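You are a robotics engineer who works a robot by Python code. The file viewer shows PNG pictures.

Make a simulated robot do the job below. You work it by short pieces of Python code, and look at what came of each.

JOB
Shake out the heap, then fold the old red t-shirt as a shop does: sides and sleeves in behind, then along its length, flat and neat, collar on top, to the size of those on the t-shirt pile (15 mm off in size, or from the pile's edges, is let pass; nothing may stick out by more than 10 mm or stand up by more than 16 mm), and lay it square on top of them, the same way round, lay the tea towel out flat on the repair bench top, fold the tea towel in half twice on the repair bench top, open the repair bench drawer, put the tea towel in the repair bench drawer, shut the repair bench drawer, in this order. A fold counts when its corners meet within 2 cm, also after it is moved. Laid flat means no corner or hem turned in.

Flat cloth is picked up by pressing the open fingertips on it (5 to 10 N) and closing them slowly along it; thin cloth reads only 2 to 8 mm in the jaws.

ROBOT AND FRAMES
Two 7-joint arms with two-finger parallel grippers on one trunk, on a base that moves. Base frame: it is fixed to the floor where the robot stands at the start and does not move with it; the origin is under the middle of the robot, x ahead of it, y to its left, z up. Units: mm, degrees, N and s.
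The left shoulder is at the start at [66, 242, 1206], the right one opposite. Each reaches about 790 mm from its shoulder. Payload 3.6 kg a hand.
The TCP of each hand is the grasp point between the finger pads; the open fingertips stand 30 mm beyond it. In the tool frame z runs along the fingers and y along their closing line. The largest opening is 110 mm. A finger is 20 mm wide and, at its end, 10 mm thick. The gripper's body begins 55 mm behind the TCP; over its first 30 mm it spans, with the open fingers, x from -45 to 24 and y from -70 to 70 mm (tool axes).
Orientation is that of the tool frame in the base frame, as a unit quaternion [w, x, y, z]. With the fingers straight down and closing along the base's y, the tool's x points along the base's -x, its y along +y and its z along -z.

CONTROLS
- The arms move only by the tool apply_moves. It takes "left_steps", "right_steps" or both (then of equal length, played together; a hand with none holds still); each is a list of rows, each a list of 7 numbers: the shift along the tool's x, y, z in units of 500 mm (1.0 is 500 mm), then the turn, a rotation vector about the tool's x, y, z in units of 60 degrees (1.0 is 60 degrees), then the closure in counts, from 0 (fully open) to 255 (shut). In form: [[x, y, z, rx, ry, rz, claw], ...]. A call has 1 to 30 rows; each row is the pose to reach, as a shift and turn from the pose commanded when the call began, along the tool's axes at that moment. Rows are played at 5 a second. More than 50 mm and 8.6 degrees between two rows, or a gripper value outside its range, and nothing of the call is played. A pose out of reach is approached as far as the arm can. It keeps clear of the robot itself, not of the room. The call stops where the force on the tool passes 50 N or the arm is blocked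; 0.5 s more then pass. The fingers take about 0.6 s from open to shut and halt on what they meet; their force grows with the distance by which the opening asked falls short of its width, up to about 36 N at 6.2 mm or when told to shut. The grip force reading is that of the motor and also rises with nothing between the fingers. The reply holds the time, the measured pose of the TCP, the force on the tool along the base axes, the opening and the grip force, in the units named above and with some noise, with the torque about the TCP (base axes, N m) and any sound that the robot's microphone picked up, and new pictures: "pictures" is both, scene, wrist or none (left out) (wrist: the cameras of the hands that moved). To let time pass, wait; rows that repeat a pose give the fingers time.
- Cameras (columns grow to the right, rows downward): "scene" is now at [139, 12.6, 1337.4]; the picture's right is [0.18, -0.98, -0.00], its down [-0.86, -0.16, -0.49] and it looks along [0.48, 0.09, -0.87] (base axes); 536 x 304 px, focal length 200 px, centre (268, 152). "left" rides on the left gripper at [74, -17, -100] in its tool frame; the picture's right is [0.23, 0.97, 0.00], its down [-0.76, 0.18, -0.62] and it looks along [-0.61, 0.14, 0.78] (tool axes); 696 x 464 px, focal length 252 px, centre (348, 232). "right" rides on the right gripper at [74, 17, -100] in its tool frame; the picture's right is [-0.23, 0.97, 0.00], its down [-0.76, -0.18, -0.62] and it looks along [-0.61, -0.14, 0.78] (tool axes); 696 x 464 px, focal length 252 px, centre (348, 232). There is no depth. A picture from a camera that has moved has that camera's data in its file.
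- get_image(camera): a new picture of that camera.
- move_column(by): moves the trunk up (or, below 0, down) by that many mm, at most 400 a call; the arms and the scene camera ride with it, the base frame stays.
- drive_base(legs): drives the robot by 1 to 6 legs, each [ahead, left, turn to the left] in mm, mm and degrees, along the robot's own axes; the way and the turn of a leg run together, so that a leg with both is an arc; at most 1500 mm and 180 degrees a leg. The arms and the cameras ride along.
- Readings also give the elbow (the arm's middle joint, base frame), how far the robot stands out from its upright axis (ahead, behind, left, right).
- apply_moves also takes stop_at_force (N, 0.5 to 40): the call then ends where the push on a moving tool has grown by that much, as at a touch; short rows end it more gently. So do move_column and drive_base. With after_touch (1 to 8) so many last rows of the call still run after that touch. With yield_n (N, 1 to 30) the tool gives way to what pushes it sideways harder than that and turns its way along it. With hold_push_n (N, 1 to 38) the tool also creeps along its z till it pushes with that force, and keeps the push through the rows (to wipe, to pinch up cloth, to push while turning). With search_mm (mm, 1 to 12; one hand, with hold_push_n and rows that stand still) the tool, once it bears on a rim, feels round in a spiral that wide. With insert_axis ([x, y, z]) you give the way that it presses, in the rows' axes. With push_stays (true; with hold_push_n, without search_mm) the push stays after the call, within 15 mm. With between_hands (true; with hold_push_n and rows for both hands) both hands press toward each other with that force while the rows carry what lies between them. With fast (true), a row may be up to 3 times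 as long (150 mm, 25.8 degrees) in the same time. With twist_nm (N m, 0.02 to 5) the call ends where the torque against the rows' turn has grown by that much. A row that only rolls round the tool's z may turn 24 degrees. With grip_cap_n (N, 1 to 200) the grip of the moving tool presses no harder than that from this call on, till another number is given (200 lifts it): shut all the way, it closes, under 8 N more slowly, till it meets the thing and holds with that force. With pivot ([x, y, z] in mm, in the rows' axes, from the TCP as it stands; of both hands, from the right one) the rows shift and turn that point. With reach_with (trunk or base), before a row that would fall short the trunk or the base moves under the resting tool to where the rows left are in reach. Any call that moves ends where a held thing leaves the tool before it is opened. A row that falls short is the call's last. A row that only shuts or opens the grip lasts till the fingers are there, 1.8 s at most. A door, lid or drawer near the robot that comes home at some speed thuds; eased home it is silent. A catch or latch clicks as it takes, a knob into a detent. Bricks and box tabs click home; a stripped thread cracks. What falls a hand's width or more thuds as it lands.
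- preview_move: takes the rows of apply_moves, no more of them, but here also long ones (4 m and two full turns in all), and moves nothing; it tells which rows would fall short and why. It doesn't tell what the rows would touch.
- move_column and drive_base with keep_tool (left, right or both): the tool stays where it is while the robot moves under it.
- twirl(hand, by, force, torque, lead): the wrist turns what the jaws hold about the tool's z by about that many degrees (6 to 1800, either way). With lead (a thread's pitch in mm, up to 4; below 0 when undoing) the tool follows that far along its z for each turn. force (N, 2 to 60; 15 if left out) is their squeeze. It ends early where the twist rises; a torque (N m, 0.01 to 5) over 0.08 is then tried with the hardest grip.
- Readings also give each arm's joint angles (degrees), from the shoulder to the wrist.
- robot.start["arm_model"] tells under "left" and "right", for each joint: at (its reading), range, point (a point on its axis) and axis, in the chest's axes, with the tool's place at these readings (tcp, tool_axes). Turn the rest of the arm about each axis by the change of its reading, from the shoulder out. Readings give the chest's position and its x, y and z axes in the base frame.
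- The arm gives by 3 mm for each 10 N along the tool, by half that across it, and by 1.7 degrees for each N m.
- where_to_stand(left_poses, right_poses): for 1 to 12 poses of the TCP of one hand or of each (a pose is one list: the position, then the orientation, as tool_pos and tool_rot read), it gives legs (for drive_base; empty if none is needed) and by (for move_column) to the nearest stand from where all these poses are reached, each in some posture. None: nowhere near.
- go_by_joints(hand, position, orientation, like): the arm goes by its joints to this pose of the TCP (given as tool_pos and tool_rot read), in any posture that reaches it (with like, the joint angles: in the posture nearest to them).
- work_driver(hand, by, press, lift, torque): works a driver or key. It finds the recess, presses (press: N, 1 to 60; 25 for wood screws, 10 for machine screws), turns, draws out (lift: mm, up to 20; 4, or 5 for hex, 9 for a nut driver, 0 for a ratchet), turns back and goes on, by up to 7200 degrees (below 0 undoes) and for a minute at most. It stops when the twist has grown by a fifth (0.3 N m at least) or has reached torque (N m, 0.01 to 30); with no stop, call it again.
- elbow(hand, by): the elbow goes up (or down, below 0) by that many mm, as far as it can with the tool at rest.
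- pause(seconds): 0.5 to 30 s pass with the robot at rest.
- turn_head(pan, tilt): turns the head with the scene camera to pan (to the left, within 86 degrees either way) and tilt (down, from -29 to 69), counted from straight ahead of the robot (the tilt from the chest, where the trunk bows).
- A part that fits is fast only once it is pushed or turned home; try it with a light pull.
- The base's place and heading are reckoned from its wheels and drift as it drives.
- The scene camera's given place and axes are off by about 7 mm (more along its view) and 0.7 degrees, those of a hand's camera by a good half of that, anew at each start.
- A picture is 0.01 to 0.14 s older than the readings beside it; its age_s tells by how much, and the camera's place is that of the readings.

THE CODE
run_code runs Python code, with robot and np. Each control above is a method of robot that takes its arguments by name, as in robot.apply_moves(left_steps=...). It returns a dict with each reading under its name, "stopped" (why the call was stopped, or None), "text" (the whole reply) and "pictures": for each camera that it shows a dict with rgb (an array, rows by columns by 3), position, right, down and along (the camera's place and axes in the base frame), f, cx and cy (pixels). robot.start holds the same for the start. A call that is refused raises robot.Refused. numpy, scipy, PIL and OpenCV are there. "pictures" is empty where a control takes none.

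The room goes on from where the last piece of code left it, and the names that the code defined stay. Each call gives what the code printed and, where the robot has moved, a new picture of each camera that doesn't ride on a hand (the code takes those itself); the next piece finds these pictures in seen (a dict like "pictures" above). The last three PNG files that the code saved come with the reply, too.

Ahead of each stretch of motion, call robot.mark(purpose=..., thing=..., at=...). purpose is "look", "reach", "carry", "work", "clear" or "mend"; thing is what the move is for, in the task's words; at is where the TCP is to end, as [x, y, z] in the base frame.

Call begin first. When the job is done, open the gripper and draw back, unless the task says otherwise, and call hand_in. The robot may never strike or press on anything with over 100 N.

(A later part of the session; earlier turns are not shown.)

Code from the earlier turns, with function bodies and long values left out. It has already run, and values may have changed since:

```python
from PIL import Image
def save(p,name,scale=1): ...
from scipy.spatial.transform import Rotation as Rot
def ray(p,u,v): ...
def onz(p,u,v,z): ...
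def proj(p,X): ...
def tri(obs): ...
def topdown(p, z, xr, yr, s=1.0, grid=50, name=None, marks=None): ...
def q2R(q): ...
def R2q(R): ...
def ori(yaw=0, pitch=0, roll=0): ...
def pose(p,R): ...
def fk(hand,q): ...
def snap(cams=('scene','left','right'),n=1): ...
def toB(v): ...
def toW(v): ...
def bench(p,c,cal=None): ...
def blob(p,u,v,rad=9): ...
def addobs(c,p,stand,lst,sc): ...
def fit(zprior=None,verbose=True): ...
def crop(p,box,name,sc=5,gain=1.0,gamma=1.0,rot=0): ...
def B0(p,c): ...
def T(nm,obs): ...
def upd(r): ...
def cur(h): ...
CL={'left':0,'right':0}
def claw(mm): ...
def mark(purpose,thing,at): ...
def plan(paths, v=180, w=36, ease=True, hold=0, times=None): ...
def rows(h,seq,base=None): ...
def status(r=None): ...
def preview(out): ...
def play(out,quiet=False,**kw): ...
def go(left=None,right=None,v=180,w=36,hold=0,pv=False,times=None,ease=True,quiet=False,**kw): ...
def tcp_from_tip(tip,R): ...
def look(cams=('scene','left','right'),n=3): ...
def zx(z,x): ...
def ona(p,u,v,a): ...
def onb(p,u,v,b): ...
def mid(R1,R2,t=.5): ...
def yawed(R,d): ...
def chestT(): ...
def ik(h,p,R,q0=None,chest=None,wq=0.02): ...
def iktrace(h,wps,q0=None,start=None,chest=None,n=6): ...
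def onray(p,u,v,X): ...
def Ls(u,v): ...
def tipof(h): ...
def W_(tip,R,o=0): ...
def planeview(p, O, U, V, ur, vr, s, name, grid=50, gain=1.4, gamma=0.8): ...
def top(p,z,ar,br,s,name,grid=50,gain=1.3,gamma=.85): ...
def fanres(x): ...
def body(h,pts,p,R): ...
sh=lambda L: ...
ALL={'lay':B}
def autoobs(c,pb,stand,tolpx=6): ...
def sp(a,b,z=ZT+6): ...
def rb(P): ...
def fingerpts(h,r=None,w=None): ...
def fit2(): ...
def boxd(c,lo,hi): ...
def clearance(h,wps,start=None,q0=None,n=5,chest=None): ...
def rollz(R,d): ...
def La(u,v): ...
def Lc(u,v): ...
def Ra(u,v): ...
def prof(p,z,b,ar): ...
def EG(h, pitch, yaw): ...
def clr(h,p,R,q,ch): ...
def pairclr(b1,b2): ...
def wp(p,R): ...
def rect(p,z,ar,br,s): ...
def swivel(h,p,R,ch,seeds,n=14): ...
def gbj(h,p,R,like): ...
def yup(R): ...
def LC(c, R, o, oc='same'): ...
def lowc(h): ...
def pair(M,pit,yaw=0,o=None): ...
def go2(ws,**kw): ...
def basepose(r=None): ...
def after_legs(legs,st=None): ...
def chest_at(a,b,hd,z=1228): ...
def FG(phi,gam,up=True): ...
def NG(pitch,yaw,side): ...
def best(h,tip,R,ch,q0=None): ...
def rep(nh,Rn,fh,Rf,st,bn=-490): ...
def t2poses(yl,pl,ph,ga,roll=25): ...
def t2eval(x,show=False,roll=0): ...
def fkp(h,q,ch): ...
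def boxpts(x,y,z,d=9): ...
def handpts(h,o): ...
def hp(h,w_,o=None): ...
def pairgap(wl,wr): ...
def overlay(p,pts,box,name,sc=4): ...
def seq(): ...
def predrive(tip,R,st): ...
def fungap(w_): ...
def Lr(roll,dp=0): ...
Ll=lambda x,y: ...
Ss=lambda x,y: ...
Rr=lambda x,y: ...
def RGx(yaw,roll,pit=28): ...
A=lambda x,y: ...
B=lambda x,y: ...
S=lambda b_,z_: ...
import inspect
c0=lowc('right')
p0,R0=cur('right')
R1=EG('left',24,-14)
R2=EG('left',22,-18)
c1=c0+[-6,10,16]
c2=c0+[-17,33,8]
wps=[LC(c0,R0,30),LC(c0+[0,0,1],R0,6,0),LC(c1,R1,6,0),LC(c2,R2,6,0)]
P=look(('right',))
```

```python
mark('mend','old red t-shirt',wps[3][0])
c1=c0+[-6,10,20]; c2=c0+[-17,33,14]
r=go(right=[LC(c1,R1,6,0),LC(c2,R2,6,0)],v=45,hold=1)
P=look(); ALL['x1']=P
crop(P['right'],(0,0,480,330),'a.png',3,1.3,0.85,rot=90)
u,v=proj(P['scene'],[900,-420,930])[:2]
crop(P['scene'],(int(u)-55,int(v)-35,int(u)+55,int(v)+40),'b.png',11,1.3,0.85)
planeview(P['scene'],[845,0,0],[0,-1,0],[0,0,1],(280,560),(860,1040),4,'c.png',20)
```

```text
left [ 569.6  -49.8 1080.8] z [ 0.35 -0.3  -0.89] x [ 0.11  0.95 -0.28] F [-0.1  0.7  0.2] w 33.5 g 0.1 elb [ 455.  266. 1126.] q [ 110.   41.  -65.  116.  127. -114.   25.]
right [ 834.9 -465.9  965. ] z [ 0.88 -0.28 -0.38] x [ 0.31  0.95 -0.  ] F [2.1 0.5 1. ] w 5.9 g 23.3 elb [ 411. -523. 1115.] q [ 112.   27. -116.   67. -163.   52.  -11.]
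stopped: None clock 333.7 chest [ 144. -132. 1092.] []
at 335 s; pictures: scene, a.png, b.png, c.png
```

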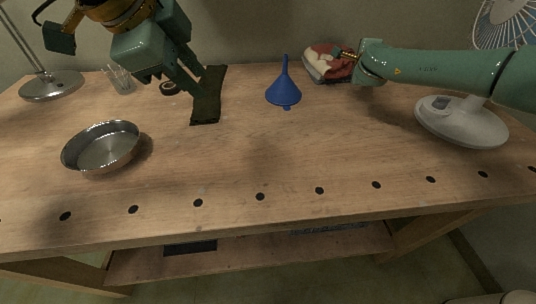

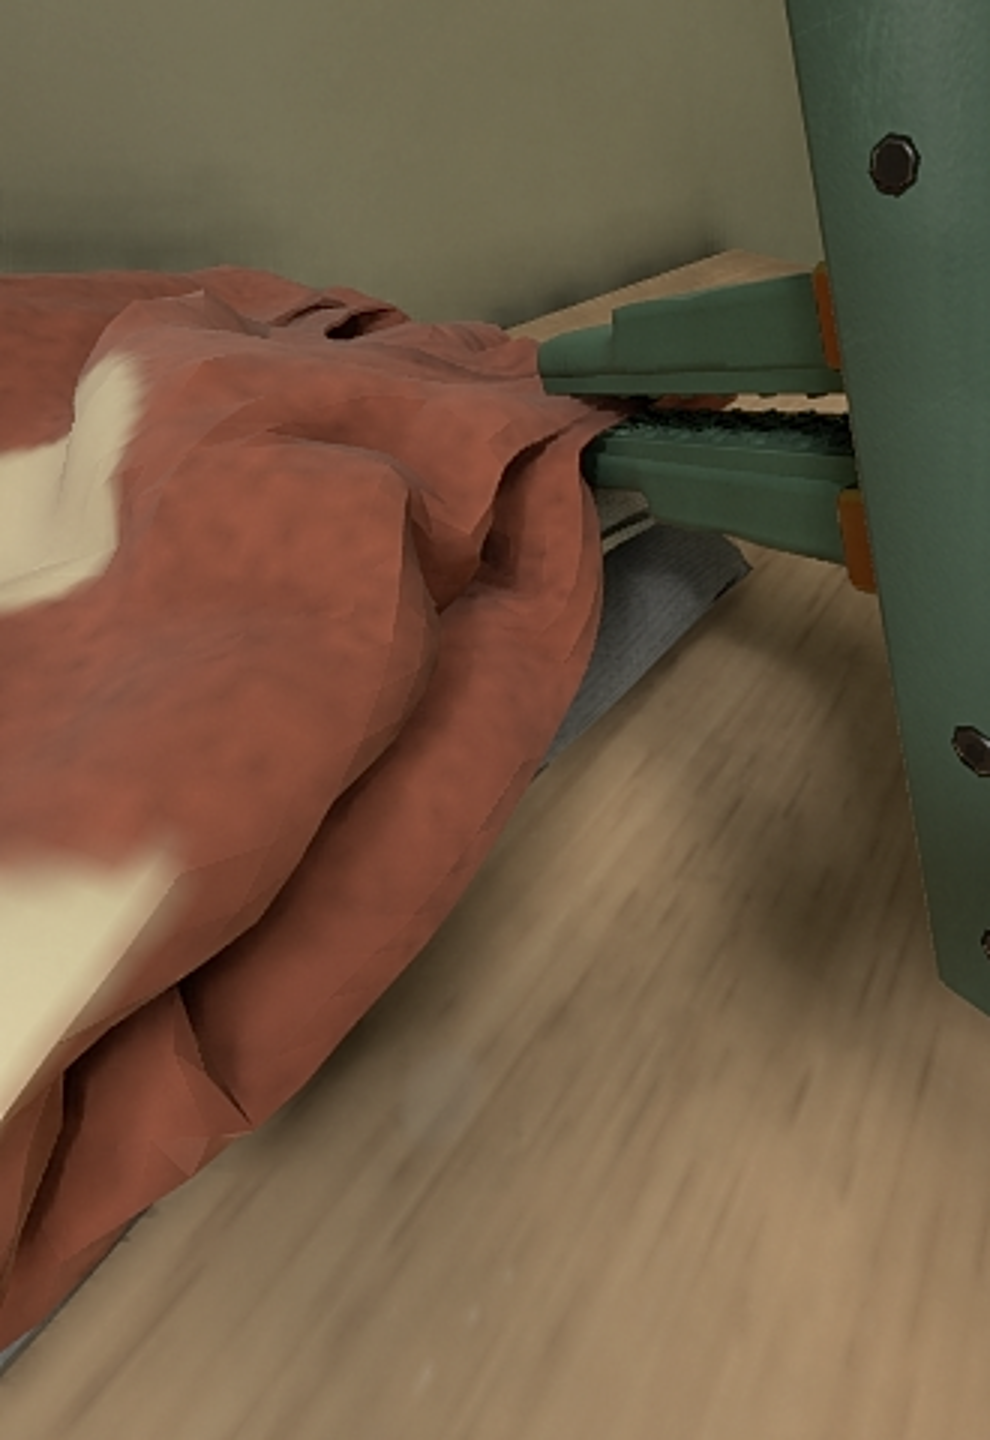

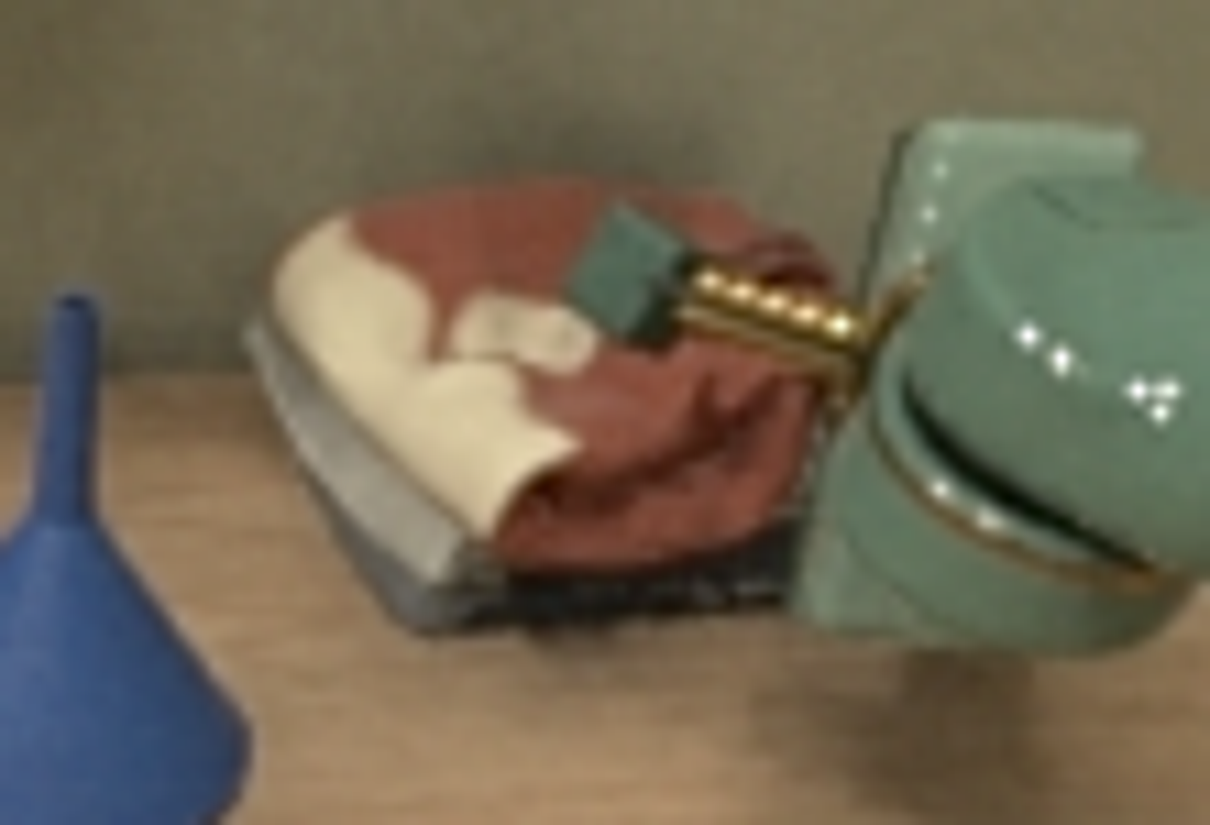

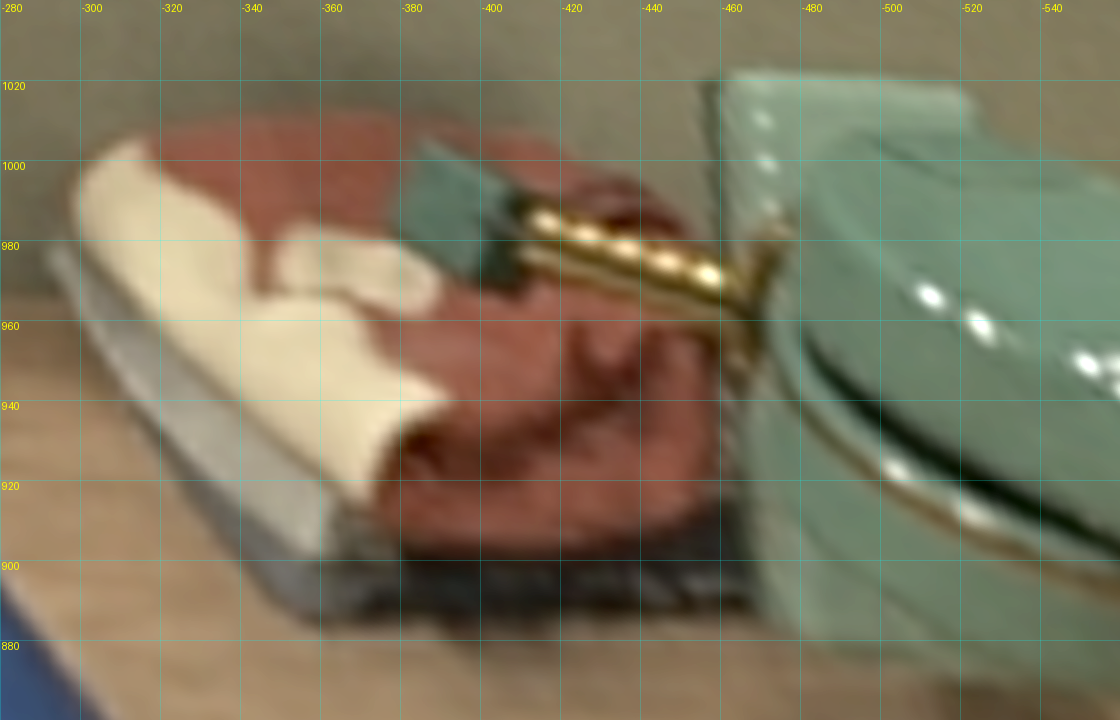

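```python
c=lowc('right'); print(c)
R3=EG('left',22,-15)
c3=np.array([863,-478,934.])
z3=R3.apply([0,0,1])
w1=[LC(c3,R3,6,0)]
w2=[LC(c3,R3,22),LC(c3-z3*20+[0,0,-3],R3,26),LC(c3-z3*48+[0,0,-6],R3,30)]
R4=EG('left',22,6)
w3=[LC([790,-400,945],R4,56)]
clearance('right',w1+w2+w3,n=3)
go(right=w1+w2+w3,v=60,pv=True)
```

```text
[ 860.31864545 -474.05414481  950.95202328]
right [ 837. -471.  948.] q [ 111.   28. -118.   65. -164.   46.   -7.] err 0.0 elb [ 410. -525. 1108.] fan/funnel/bench/other [ 68.  85.  16. 148.]
right [ 840. -472.  955.] q [ 112.   27. -118.   64. -162.   45.   -9.] err 0.0 elb [ 411. -524. 1111.] fan/funnel/bench/other [ 67.  91.  19. 145.]
right [ 823. -467.  962.] q [ 116.   29. -122.   72. -164.   48.   -5.] err 0.0 elb [ 403. -533. 1128.] fan/funnel/bench/other [ 64.  90.  26. 150.]
right [ 799. -461.  971.] q [ 125.   28. -135.   81. -164.   50.    6.] err 0.0 elb [ 395. -530. 1170.] fan/funnel/bench/other [ 66.  91.  33. 170.]
right [ 773. -402.  982.] q [ 113.   41. -108.   90. -164.   40.  -20.] err 0.0 elb [ 367. -584. 1114.] fan/funnel/bench/other [ 59.  98.  43. 194.]
rows 12
PREVIEW right hand would fall short: row 8, 9, 10, 11, 12 (row 8: joint 3, 5 at its end (1 is at the shoulder); short by 5.0 mm and 3.0 degrees; another posture of the arm reaches the last pose; with reach_with the robot looks for a place from which the rows are in reach)
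at 336 s; pictures: scene
```

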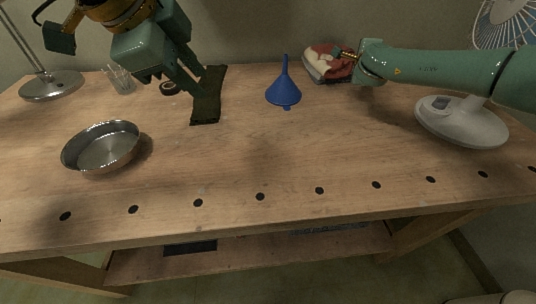

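```python
def ER(pitch,yaw,roll=0,side='left'): return EG(side,pitch,yaw)*Rot.from_euler('z',roll,degrees=True)
print(ER(22,0,10).apply([1,0,0]))
for roll in (0,8,15):
  print('roll',roll)
  R3=ER(24,-14,roll*0.4); z3=R3.apply([0,0,1])
  w1=[LC(c3,R3,6,0)]
  w2=[LC(c3,R3,22),LC(c3-z3*20+[0,0,-3],ER(24,-12,roll*.7),26),LC(c3-z3*48+[0,0,-6],ER(25,-8,roll),30)]
  w3=[LC([800,-400,940],ER(26,8,roll),56)]
  clearance('right',w1+w2+w3,n=3)
  go(right=w1+w2+w3,v=60,pv=True)
```

```text
[0.06504975 0.98480775 0.16100379]
roll 0
right [ 838. -472.  949.] q [ 110.   28. -115.   64. -160.   45.  -13.] err 0.0 elb [ 409. -528. 1106.] fan/funnel/bench/other [ 65.  86.  20. 147.]
right [ 841. -472.  956.] q [ 111.   28. -115.   63. -158.   44.  -15.] err 0.0 elb [ 410. -526. 1109.] fan/funnel/bench/other [ 64.  93.  23. 144.]
right [ 824. -469.  963.] q [ 113.   32. -116.   71. -160.   46.  -14.] err 0.0 elb [ 398. -544. 1118.] fan/funnel/bench/other [ 57.  94.  30. 150.]
right [ 800. -464.  974.] q [ 116.   37. -116.   80. -159.   45.  -16.] err 0.0 elb [ 380. -567. 1130.] fan/funnel/bench/other [ 49. 101.  39. 169.]
right [ 785. -402.  978.] q [ 118.   37. -117.   85. -151.   33.  -22.] err 0.0 elb [ 377. -569. 1138.] fan/funnel/bench/other [ 51. 107.  49. 185.]
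rows 12
PREVIEW every row is in reach
roll 8
right [ 838. -472.  949.] q [ 110.   29. -114.   64. -160.   45.  -11.] err 0.0 elb [ 408. -529. 1103.] fan/funnel/bench/other [ 65.  86.  19. 147.]
right [ 841. -473.  956.] q [ 110.   28. -114.   63. -158.   44.  -13.] err 0.0 elb [ 409. -527. 1107.] fan/funnel/bench/other [ 64.  95.  21. 144.]
right [ 823. -470.  963.] q [ 112.   32. -114.   71. -161.   46.  -10.] err 0.0 elb [ 397. -547. 1113.] fan/funnel/bench/other [ 57.  97.  28. 150.]
right [ 799. -467.  974.] q [ 115.   38. -113.   80. -159.   46.  -11.] err 0.0 elb [ 378. -570. 1123.] fan/funnel/bench/other [ 48. 106.  35. 170.]
right [ 786. -406.  978.] q [ 116.   38. -114.   84. -150.   33.  -17.] err 0.0 elb [ 375. -573. 1131.] fan/funnel/bench/other [ 50. 110.  45. 190.]
rows 12
PREVIEW every row is in reach
roll 15
right [ 838. -472.  949.] q [ 109.   29. -113.   64. -160.   45.   -9.] err 0.0 elb [ 408. -530. 1101.] fan/funnel/bench/other [ 64.  87.  17. 148.]
right [ 840. -474.  956.] q [ 110.   28. -113.   64. -159.   45.  -11.] err 0.0 elb [ 409. -529. 1105.] fan/funnel/bench/other [ 63.  96.  20. 145.]
right [ 823. -471.  963.] q [ 111.   33. -112.   71. -161.   47.   -7.] err 0.0 elb [ 396. -549. 1109.] fan/funnel/bench/other [ 57. 100.  26. 150.]
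right [ 799. -468.  973.] q [ 113.   38. -111.   80. -160.   47.   -6.] err 0.0 elb [ 377. -573. 1117.] fan/funnel/bench/other [ 47. 111.  33. 170.]
right [ 786. -409.  977.] q [ 115.   39. -112.   84. -149.   34.  -13.] err 0.0 elb [ 373. -576. 1124.] fan/funnel/bench/other [ 49. 114.  42. 188.]
rows 12
PREVIEW every row is in reach
at 336 s; pictures: scene
```

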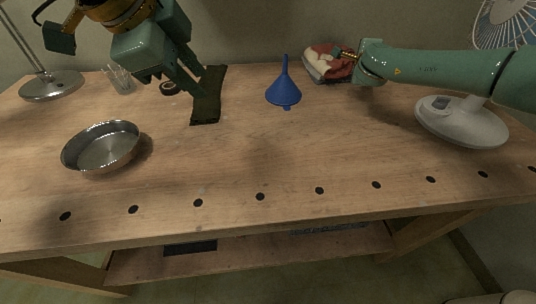

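```python
R3=ER(24,-14); z3=R3.apply([0,0,1])
w1=[LC(c3,R3,6,0)]
w2=[LC(c3,R3,22),LC(c3-z3*20+[0,0,-4],ER(24,-12),26),LC(c3-z3*60+[0,0,-10],ER(25,-6),32)]
w3=[LC([785,-385,940],ER(25,10),60)]
clearance('right',w1+w2+w3,n=3)
ok=go(right=w1+w2+w3,v=60,pv=True)
mark('mend','old red t-shirt',w3[-1][0])
go(right=w1+w2+w3,times=[0.5,0.5,0.4,0.6,1.0],hold=1)
P=look(); ALL['x2']=P
crop(P['right'],(0,0,480,464),'a.png',2.6,1.3,0.85,rot=90)
u,v=proj(P['scene'],[900,-420,930])[:2]
crop(P['scene'],(int(u)-55,int(v)-35,int(u)+55,int(v)+40),'b.png',11,1.3,0.85)
planeview(P['right'],[835,0,0],[0,-1,0],[0,0,1],(280,560),(860,1040),4,'c.png',20)
```

```text
right [ 838. -472.  949.] q [ 110.   28. -115.   64. -160.   45.  -13.] err 0.0 elb [ 409. -528. 1106.] fan/funnel/bench/other [ 65.  86.  20. 147.]
right [ 841. -472.  956.] q [ 111.   28. -115.   63. -158.   44.  -15.] err 0.0 elb [ 410. -526. 1109.] fan/funnel/bench/other [ 64.  93.  23. 144.]
right [ 824. -469.  962.] q [ 113.   32. -116.   71. -160.   46.  -14.] err 0.0 elb [ 398. -544. 1117.] fan/funnel/bench/other [ 58.  94.  30. 150.]
right [ 790. -463.  976.] q [ 117.   39. -116.   83. -159.   44.  -16.] err 0.0 elb [ 372. -576. 1132.] fan/funnel/bench/other [ 47. 103.  38. 173.]
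right [ 771. -388.  980.] q [ 118.   39. -116.   90. -156.   34.  -19.] err 0.0 elb [ 371. -576. 1137.] fan/funnel/bench/other [ 52. 104.  50. 187.]
rows 14
PREVIEW every row is in reach
left [ 569.5  -49.7 1080.7] z [ 0.35 -0.3  -0.89] x [ 0.11  0.95 -0.28] F [-0.3  0.9  0.2] w 33.5 g 0.0 elb [ 455.  266. 1126.] q [ 110.   41.  -65.  116.  127. -114.   25.]
right [ 770.1 -386.3  978.4] z [ 0.9   0.15 -0.42] x [-0.17  0.99 -0.  ] F [1.2 1.6 0.8] w 59.8 g 0.1 elb [ 371. -577. 1133.] q [ 117.   39. -115.   90. -157.   35.  -19.]
stopped: None clock 339.7 chest [ 144. -132. 1091.] []
at 340 s; pictures: scene, a.png, b.png, c.png
```

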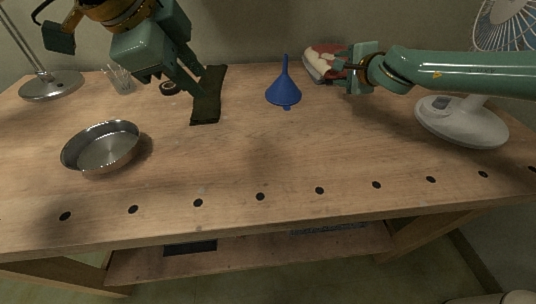

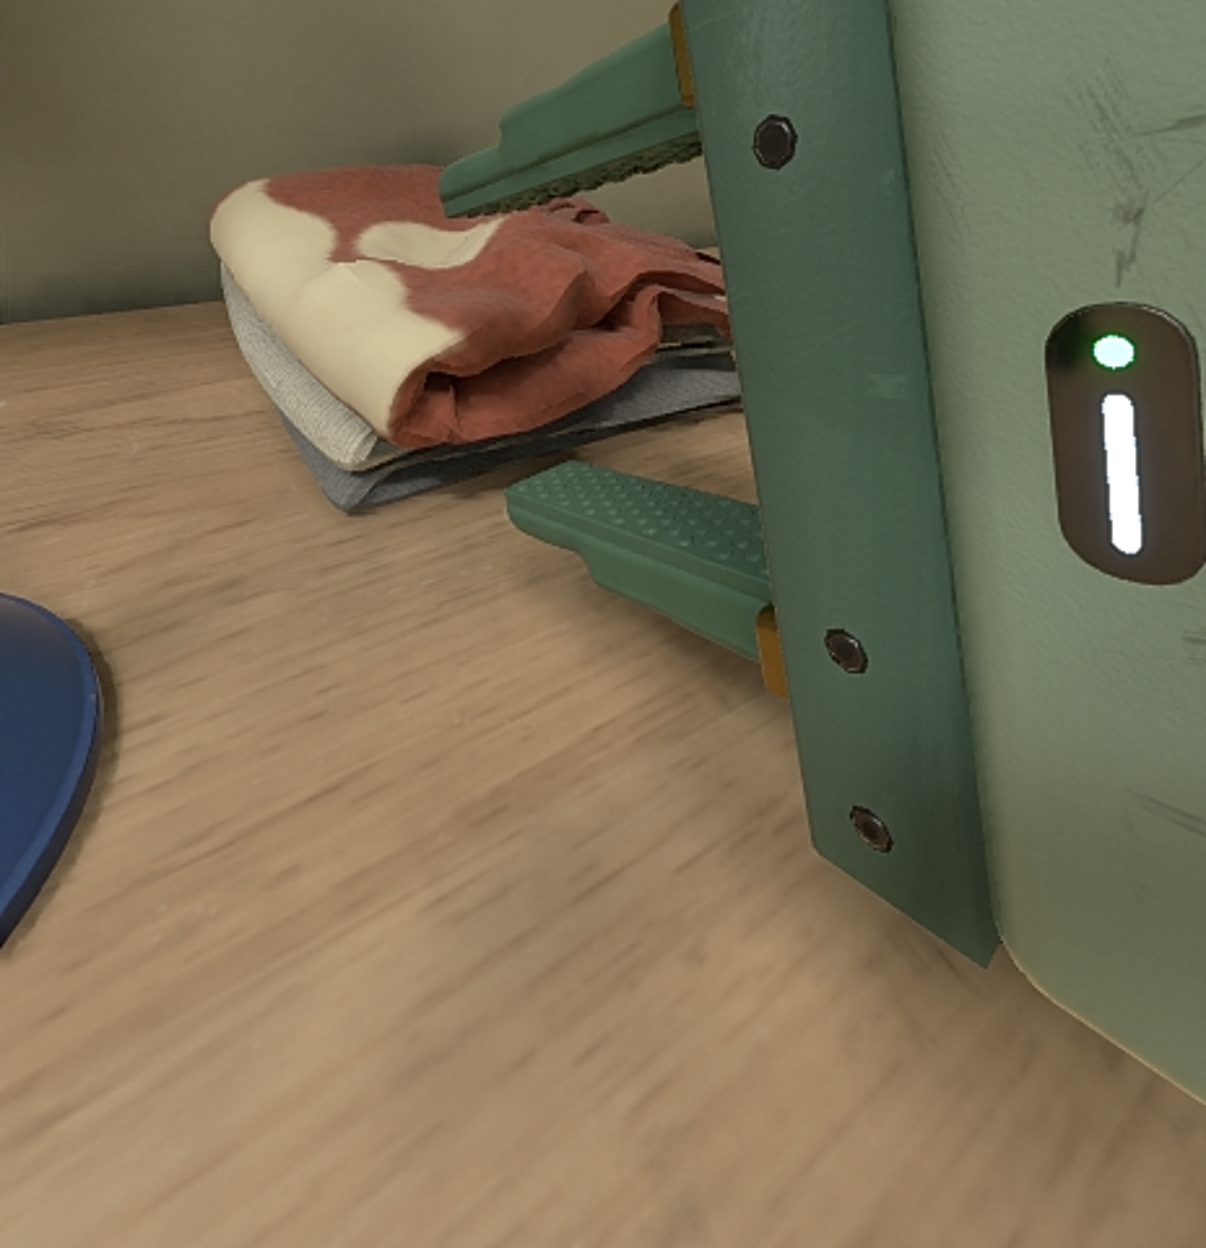

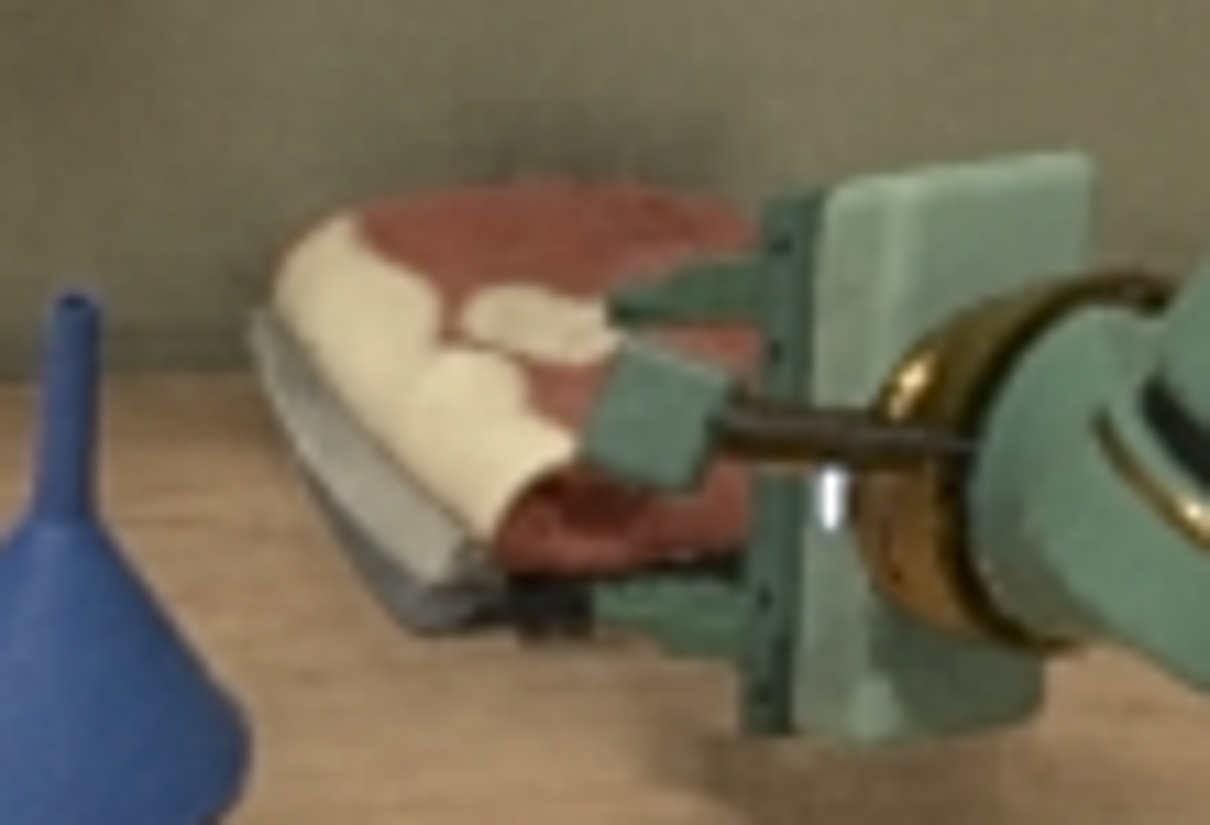

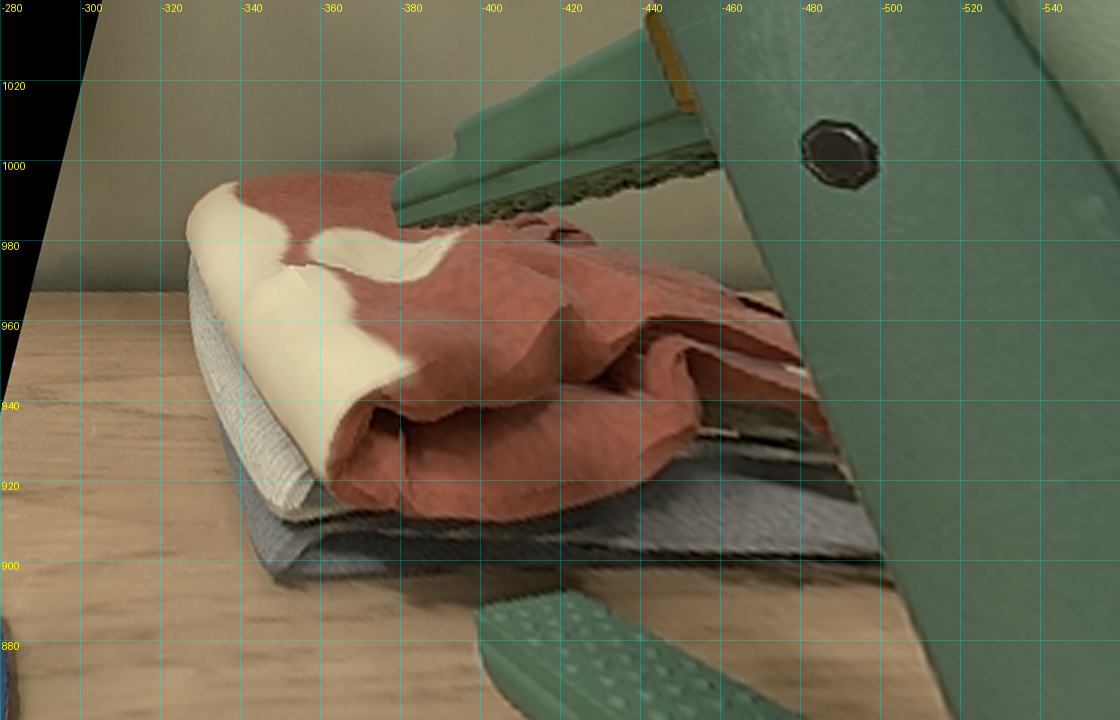

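```python
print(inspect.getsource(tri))
A,B=ALL['x1']['right'],ALL['x2']['right']
print(A['position'],B['position'])
def rc(x,y,s,W=480): return (W-y/s,x/s)
for nm,pa,pb in [('print tip',(170,855),(463,337)),('notch',(250,1120),(458,425)),('notch top',(180,990),(452,382)),('upper ridge',(410,485),(585,262))]:
    print(nm,tri([(A,*rc(*pa,3)),(B,*rc(*pb,2.6))]))
crop(B,(270,110,400,290),'a.png',7,1.4,0.8,rot=90)
top(B,915,(800,900),(-480,-300),6,'b.png',grid=10)
```

```text
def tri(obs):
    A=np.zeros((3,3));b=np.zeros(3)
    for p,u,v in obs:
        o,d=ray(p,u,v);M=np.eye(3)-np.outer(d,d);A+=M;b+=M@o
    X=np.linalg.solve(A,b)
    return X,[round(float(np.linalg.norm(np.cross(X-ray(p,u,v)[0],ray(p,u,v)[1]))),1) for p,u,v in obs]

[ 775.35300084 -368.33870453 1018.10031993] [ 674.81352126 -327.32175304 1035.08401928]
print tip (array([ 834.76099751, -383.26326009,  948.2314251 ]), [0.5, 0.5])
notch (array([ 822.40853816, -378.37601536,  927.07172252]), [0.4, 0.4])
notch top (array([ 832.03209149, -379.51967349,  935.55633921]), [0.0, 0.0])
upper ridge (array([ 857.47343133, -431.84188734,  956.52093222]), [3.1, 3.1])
at 340 s; pictures: a.png, b.png
```

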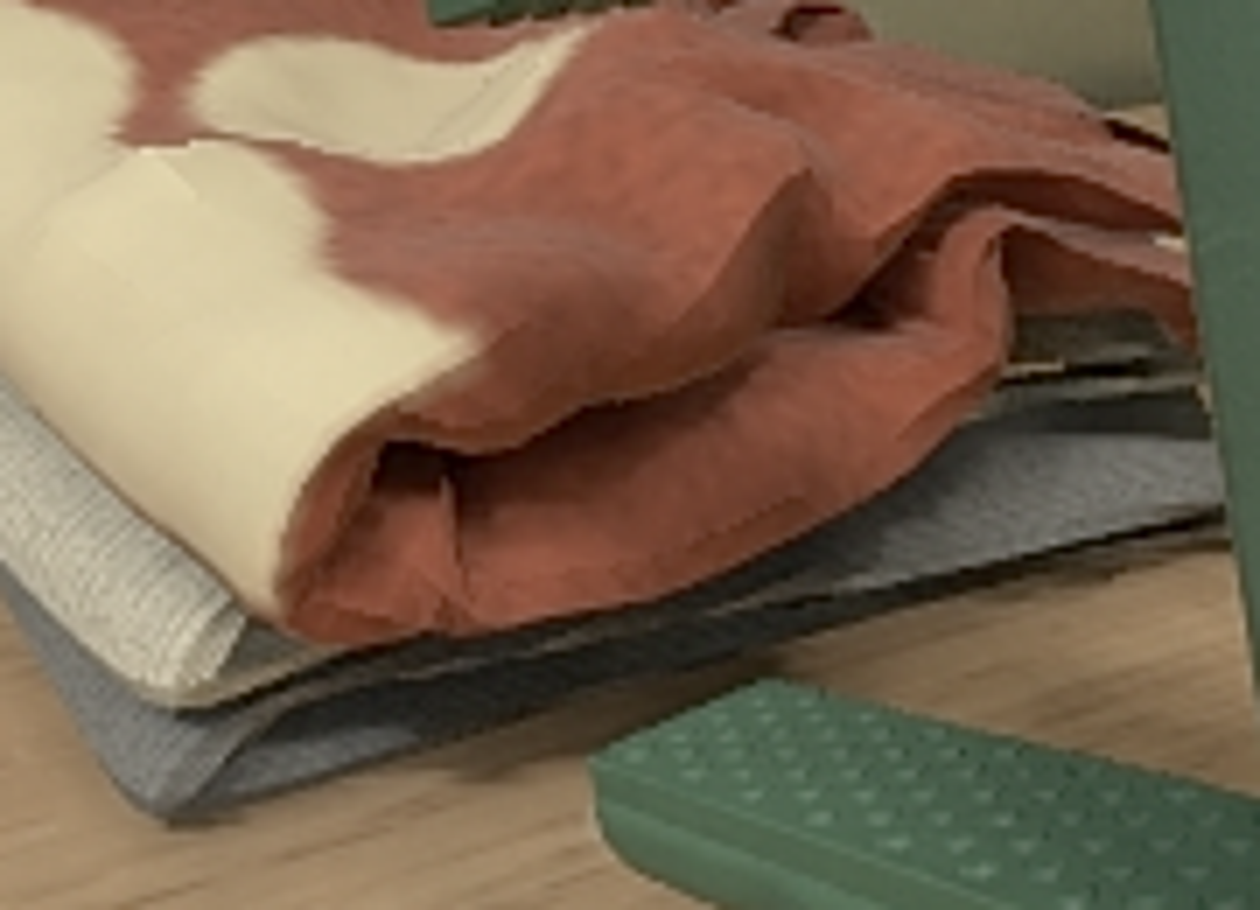

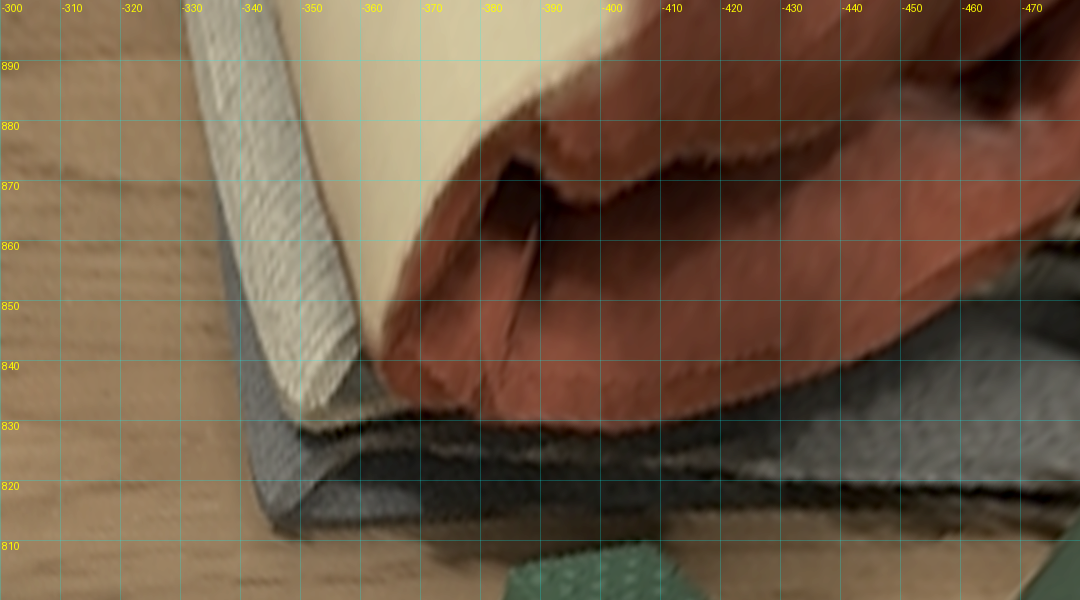

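```python
def stack(names,out,vert=True):
    ims=[Image.open(n) for n in names]
    if vert:
        W=max(i.width for i in ims);H=sum(i.height for i in ims);im=Image.new('RGB',(W,H));y=0
        for i in ims: im.paste(i,(0,y));y+=i.height
    else:
        W=sum(i.width for i in ims);H=max(i.height for i in ims);im=Image.new('RGB',(W,H));x=0
        for i in ims: im.paste(i,(x,0));x+=i.width
    im.save(out)
import os
ns=[]
for k in ('p7','p9','x2'):
    planeview(ALL[k]['right'],[840,0,0],[0,-1,0],[0,0,1],(300,540),(875,1000),4,f'/tmp/_{k}.png',20); ns.append(f'/tmp/_{k}.png')
stack(ns,'a.png')
for k in ALL:
    v=ALL[k]
    if isinstance(v,dict) and 'right' in v:
        try:
            u=proj(v['right'],[900,-400,920]); d=np.linalg.norm(v['right']['position']-np.array([900,-400,920]))
            if 0<u[0]<696 and 0<u[1]<464 and d<420: print(k,np.round(v['right']['position']),np.round(u),round(d))
        except Exception as e: pass
```

```text
f1 [ 513. -457.  993.] [ 13. 125.] 398
t4 [ 643. -345. 1233.] [462.  26.] 409
t5 [ 924. -425. 1233.] [437. 271.] 315
t6 [ 945. -512. 1135.] [328. 304.] 247
t7 [ 945. -543. 1082.] [263. 326.] 221
t8 [ 947. -537. 1077.] [257. 331.] 213
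p0 [ 836. -458. 1173.] [356. 186.] 267
p1 [ 774. -468. 1074.] [265. 112.] 210
p2 [ 806. -494. 1072.] [146. 150.] 202
p3 [ 729. -404. 1040.] [333.  53.] 209
p4 [ 768. -402. 1031.] [290.  68.] 172
p5 [ 785. -370. 1068.] [238. 101.] 190
p6 [ 766. -369. 1013.] [320.  84.] 166
p7 [ 675. -318. 1002.] [385. 190.] 253
p8 [ 836. -445. 1186.] [335. 184.] 277
p9 [ 727. -376. 1033.] [321.  83.] 208
x1 [ 775. -368. 1018.] [260.  37.] 162
x2 [ 675. -327. 1035.] [356. 172.] 263
at 340 s; pictures: _p9.png, _x2.png, a.png
```

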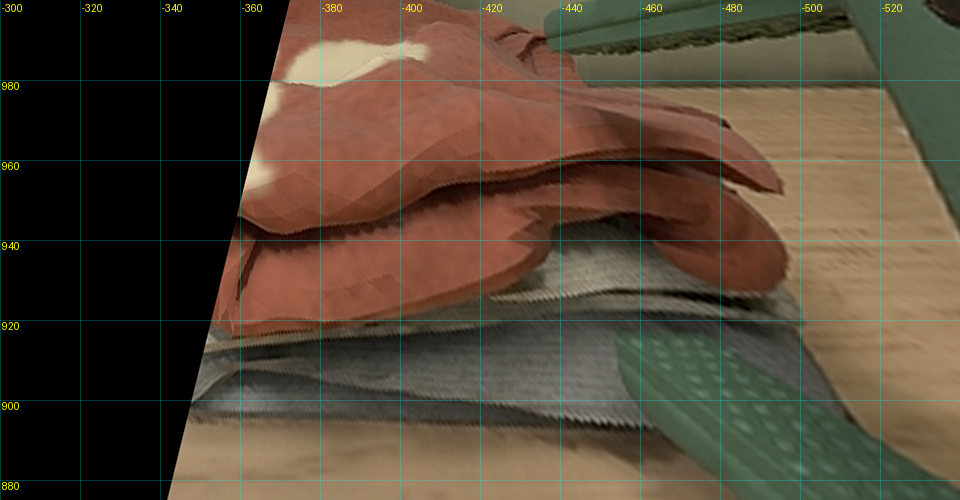

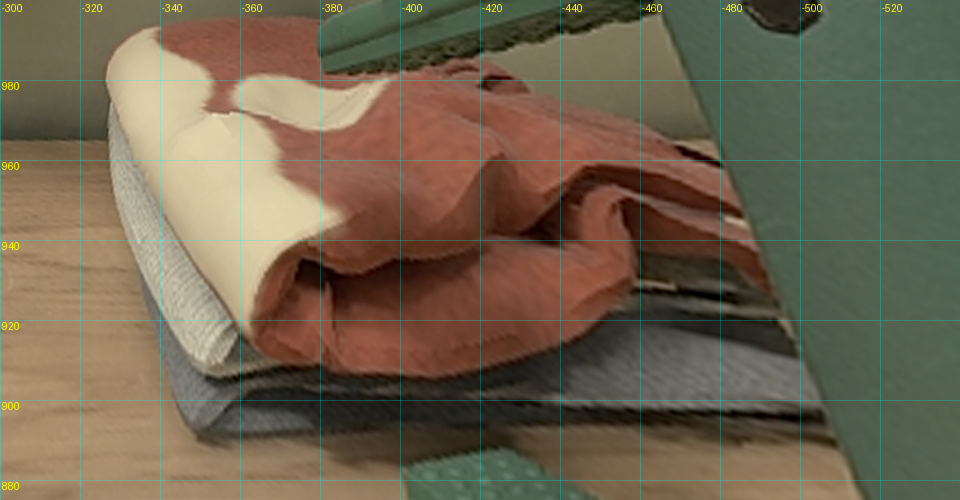

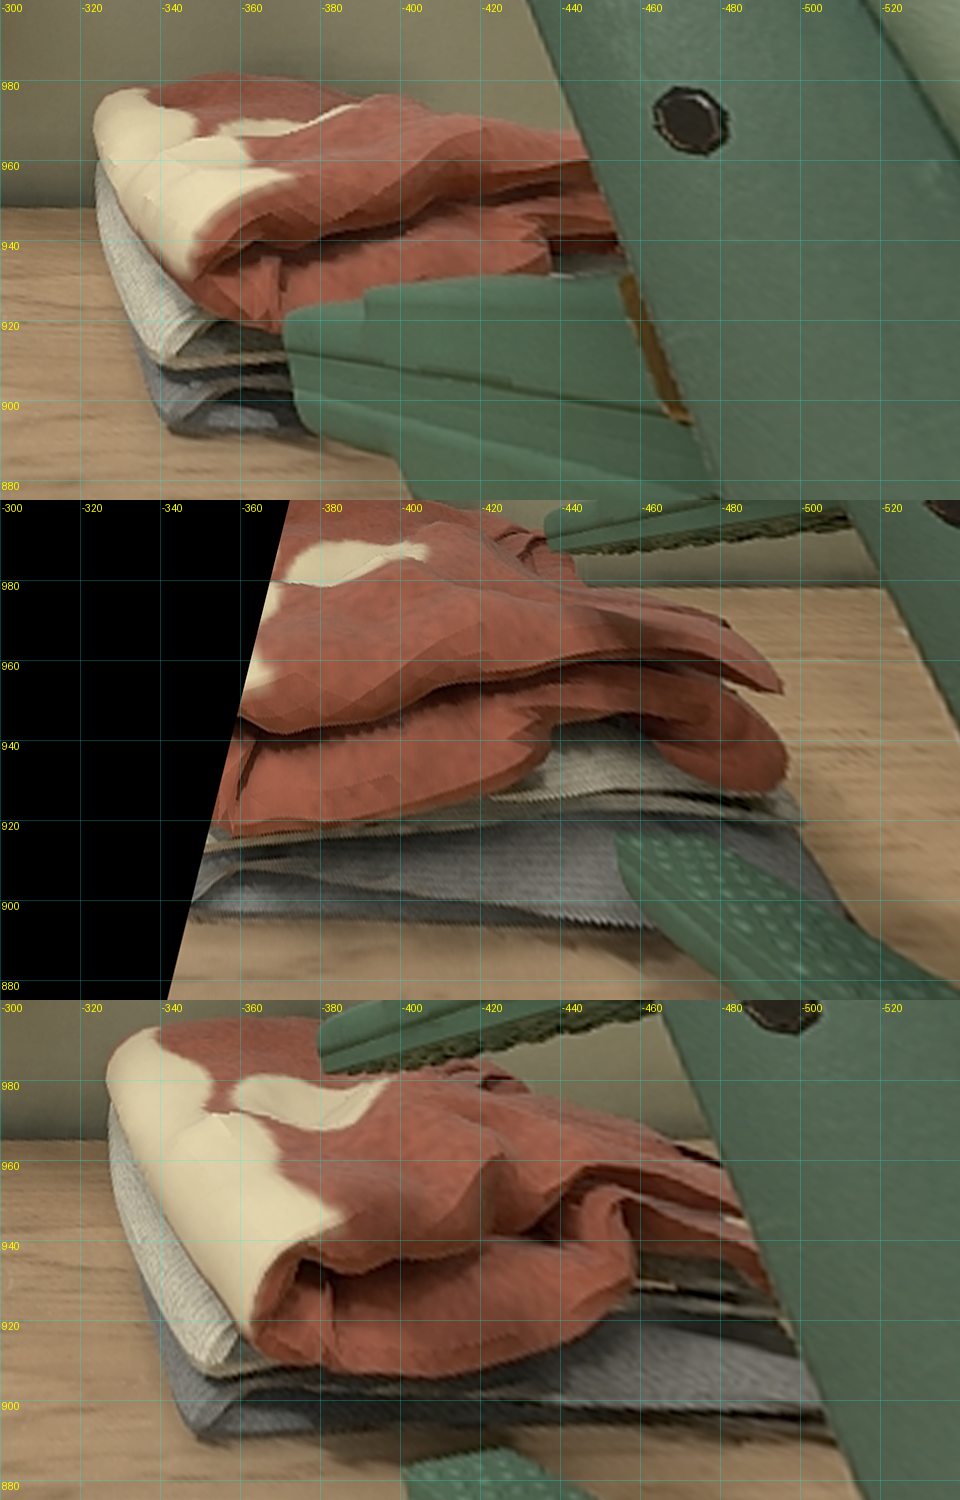

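```python
Rg=ER(25,8)
w=[LC([808,-384,916],Rg,60),LC([832,-380,913],Rg,60),LC([834,-380,932],Rg,60),LC([848,-378,935],Rg,56)]
wc=[LC([848,-378,935],Rg,30),LC([848,-378,935],Rg,6,0)]
wp=[LC([856,-360,940],ER(24,4),6,0)]
clearance('right',w+wc+wp,n=3)
print(go(right=w+wc+wp,v=50,pv=True))
mark('mend','old red t-shirt',w[2][0])
go(right=w[:3],v=45,hold=1)
P=look(('right',)); ALL['x3']=P
crop(P['right'],(120,0,480,330),'a.png',3.3,1.3,0.85,rot=90)
```

```text
right [ 794. -386.  956.] q [ 113.   35. -114.   82. -158.   34.  -18.] err 0.0 elb [ 388. -558. 1117.] fan/funnel/bench/other [ 63.  88.  29. 187.]
right [ 818. -382.  953.] q [ 112.   30. -115.   74. -153.   30.  -19.] err 0.0 elb [ 402. -538. 1114.] fan/funnel/bench/other [ 65.  67.  26. 167.]
right [ 820. -382.  972.] q [ 115.   30. -116.   74. -149.   29.  -22.] err 0.0 elb [ 402. -536. 1128.] fan/funnel/bench/other [ 67.  67.  32. 161.]
right [ 833. -380.  973.] q [ 115.   27. -117.   69. -144.   27.  -24.] err 0.0 elb [ 409. -523. 1128.] fan/funnel/bench/other [ 68.  59.  45. 152.]
right [ 827. -381.  961.] q [ 113.   28. -116.   71. -149.   28.  -21.] err 0.0 elb [ 407. -529. 1119.] fan/funnel/bench/other [ 70.  59.  34. 154.]
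right [ 822. -382.  950.] q [ 112.   30. -114.   72. -152.   29.  -20.] err 0.0 elb [ 405. -534. 1111.] fan/funnel/bench/other [ 69.  61.  23. 159.]
right [ 830. -362.  955.] q [ 111.   26. -113.   71. -158.   36.  -17.] err 0.0 elb [ 416. -515. 1109.] fan/funnel/bench/other [ 74.  37.  24. 155.]
rows 14
PREVIEW every row is in reach
{'stopped': None, 'text': 'every row is in reach', 'every row is in reach': '', 'pictures': {}}
left [ 569.6  -49.7 1080.6] z [ 0.35 -0.3  -0.89] x [ 0.11  0.95 -0.28] F [-0.5  0.8  0.2] w 33.5 g 0.1 elb [ 455.  266. 1126.] q [ 110.   41.  -65.  116.  127. -114.   25.]
right [ 820.4 -382.9  972.2] z [ 0.89  0.13 -0.43] x [-0.14  0.99  0.  ] F [1.  1.3 0.6] w 59.8 g 0.0 elb [ 402. -535. 1132.] q [ 116.   30. -118.   74. -147.   28.  -21.]
stopped: None clock 342.0 chest [ 144. -132. 1091.] []
at 342 s; pictures: scene, a.png
```

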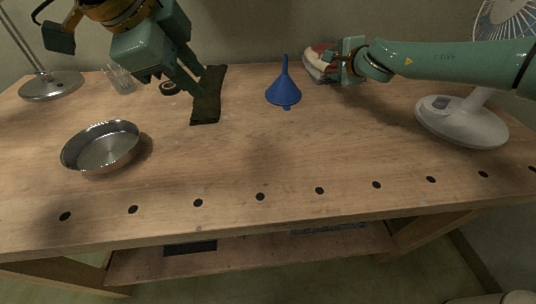

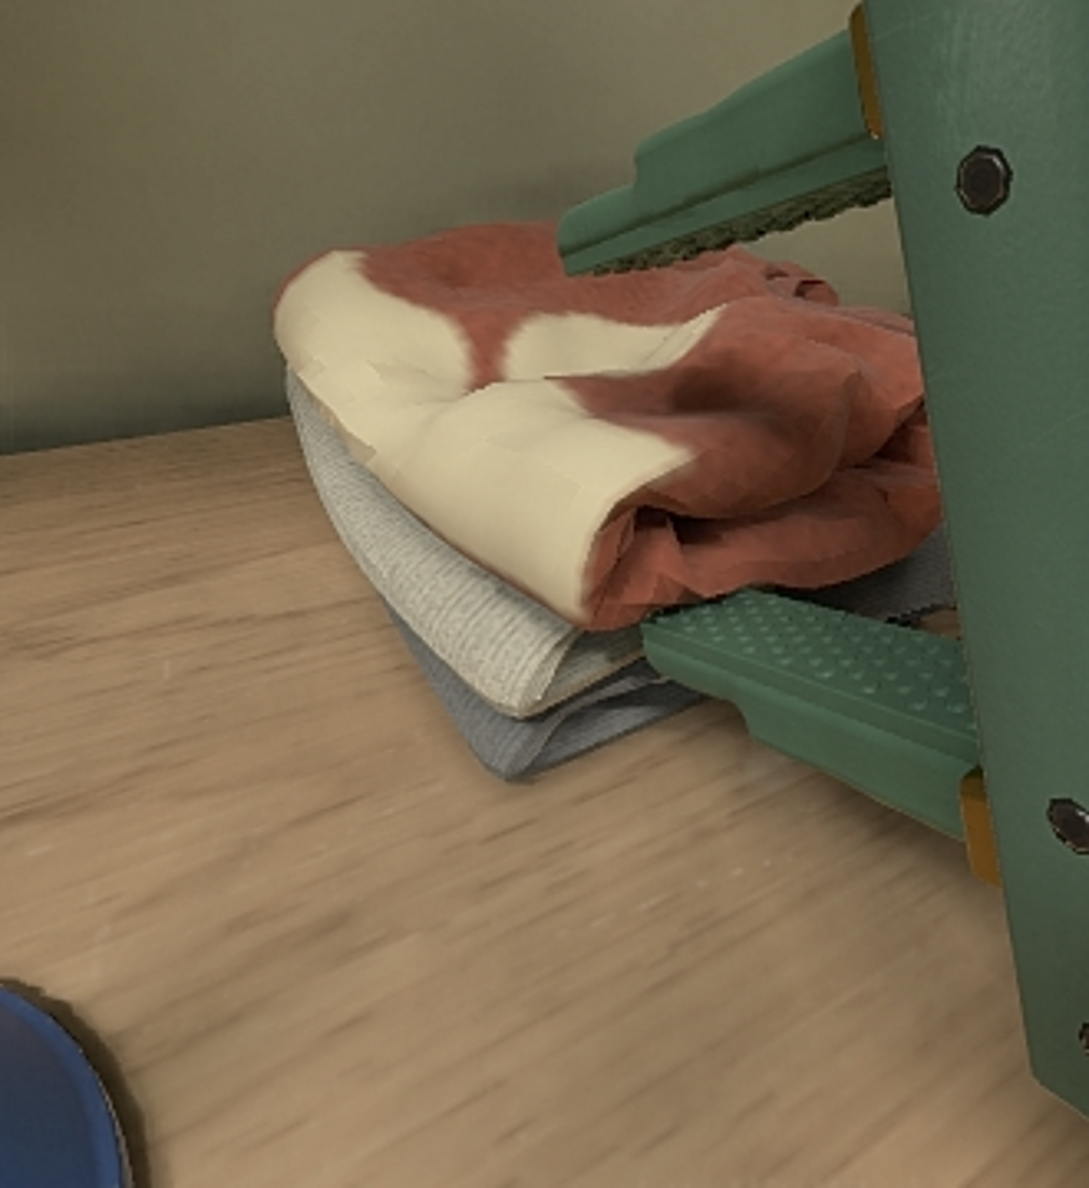

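```python
w=[LC([840,-379,932],Rg,58),LC([853,-377,929],Rg,56)]
mark('mend','old red t-shirt',w[-1][0])
go(right=w,v=50,hold=1)
P=look(('right',)); ALL['x4']=P
crop(P['right'],(120,0,480,330),'a.png',3.3,1.3,0.85,rot=90)
```

```text
left [ 569.4  -49.6 1080.8] z [ 0.35 -0.3  -0.89] x [ 0.11  0.95 -0.28] F [-0.3  0.8  0.3] w 33.5 g 0.1 elb [ 455.  266. 1126.] q [ 110.   41.  -65.  116.  127. -114.   25.]
right [ 837.1 -378.8  967.7] z [ 0.9   0.12 -0.42] x [-0.14  0.99 -0.  ] F [1.1 1.7 0.7] w 56.8 g 0.0 elb [ 412. -519. 1125.] q [ 114.   26. -117.   68. -145.   26.  -22.]
stopped: None clock 343.3 chest [ 144. -132. 1091.] []
at 343 s; pictures: scene, a.png
```

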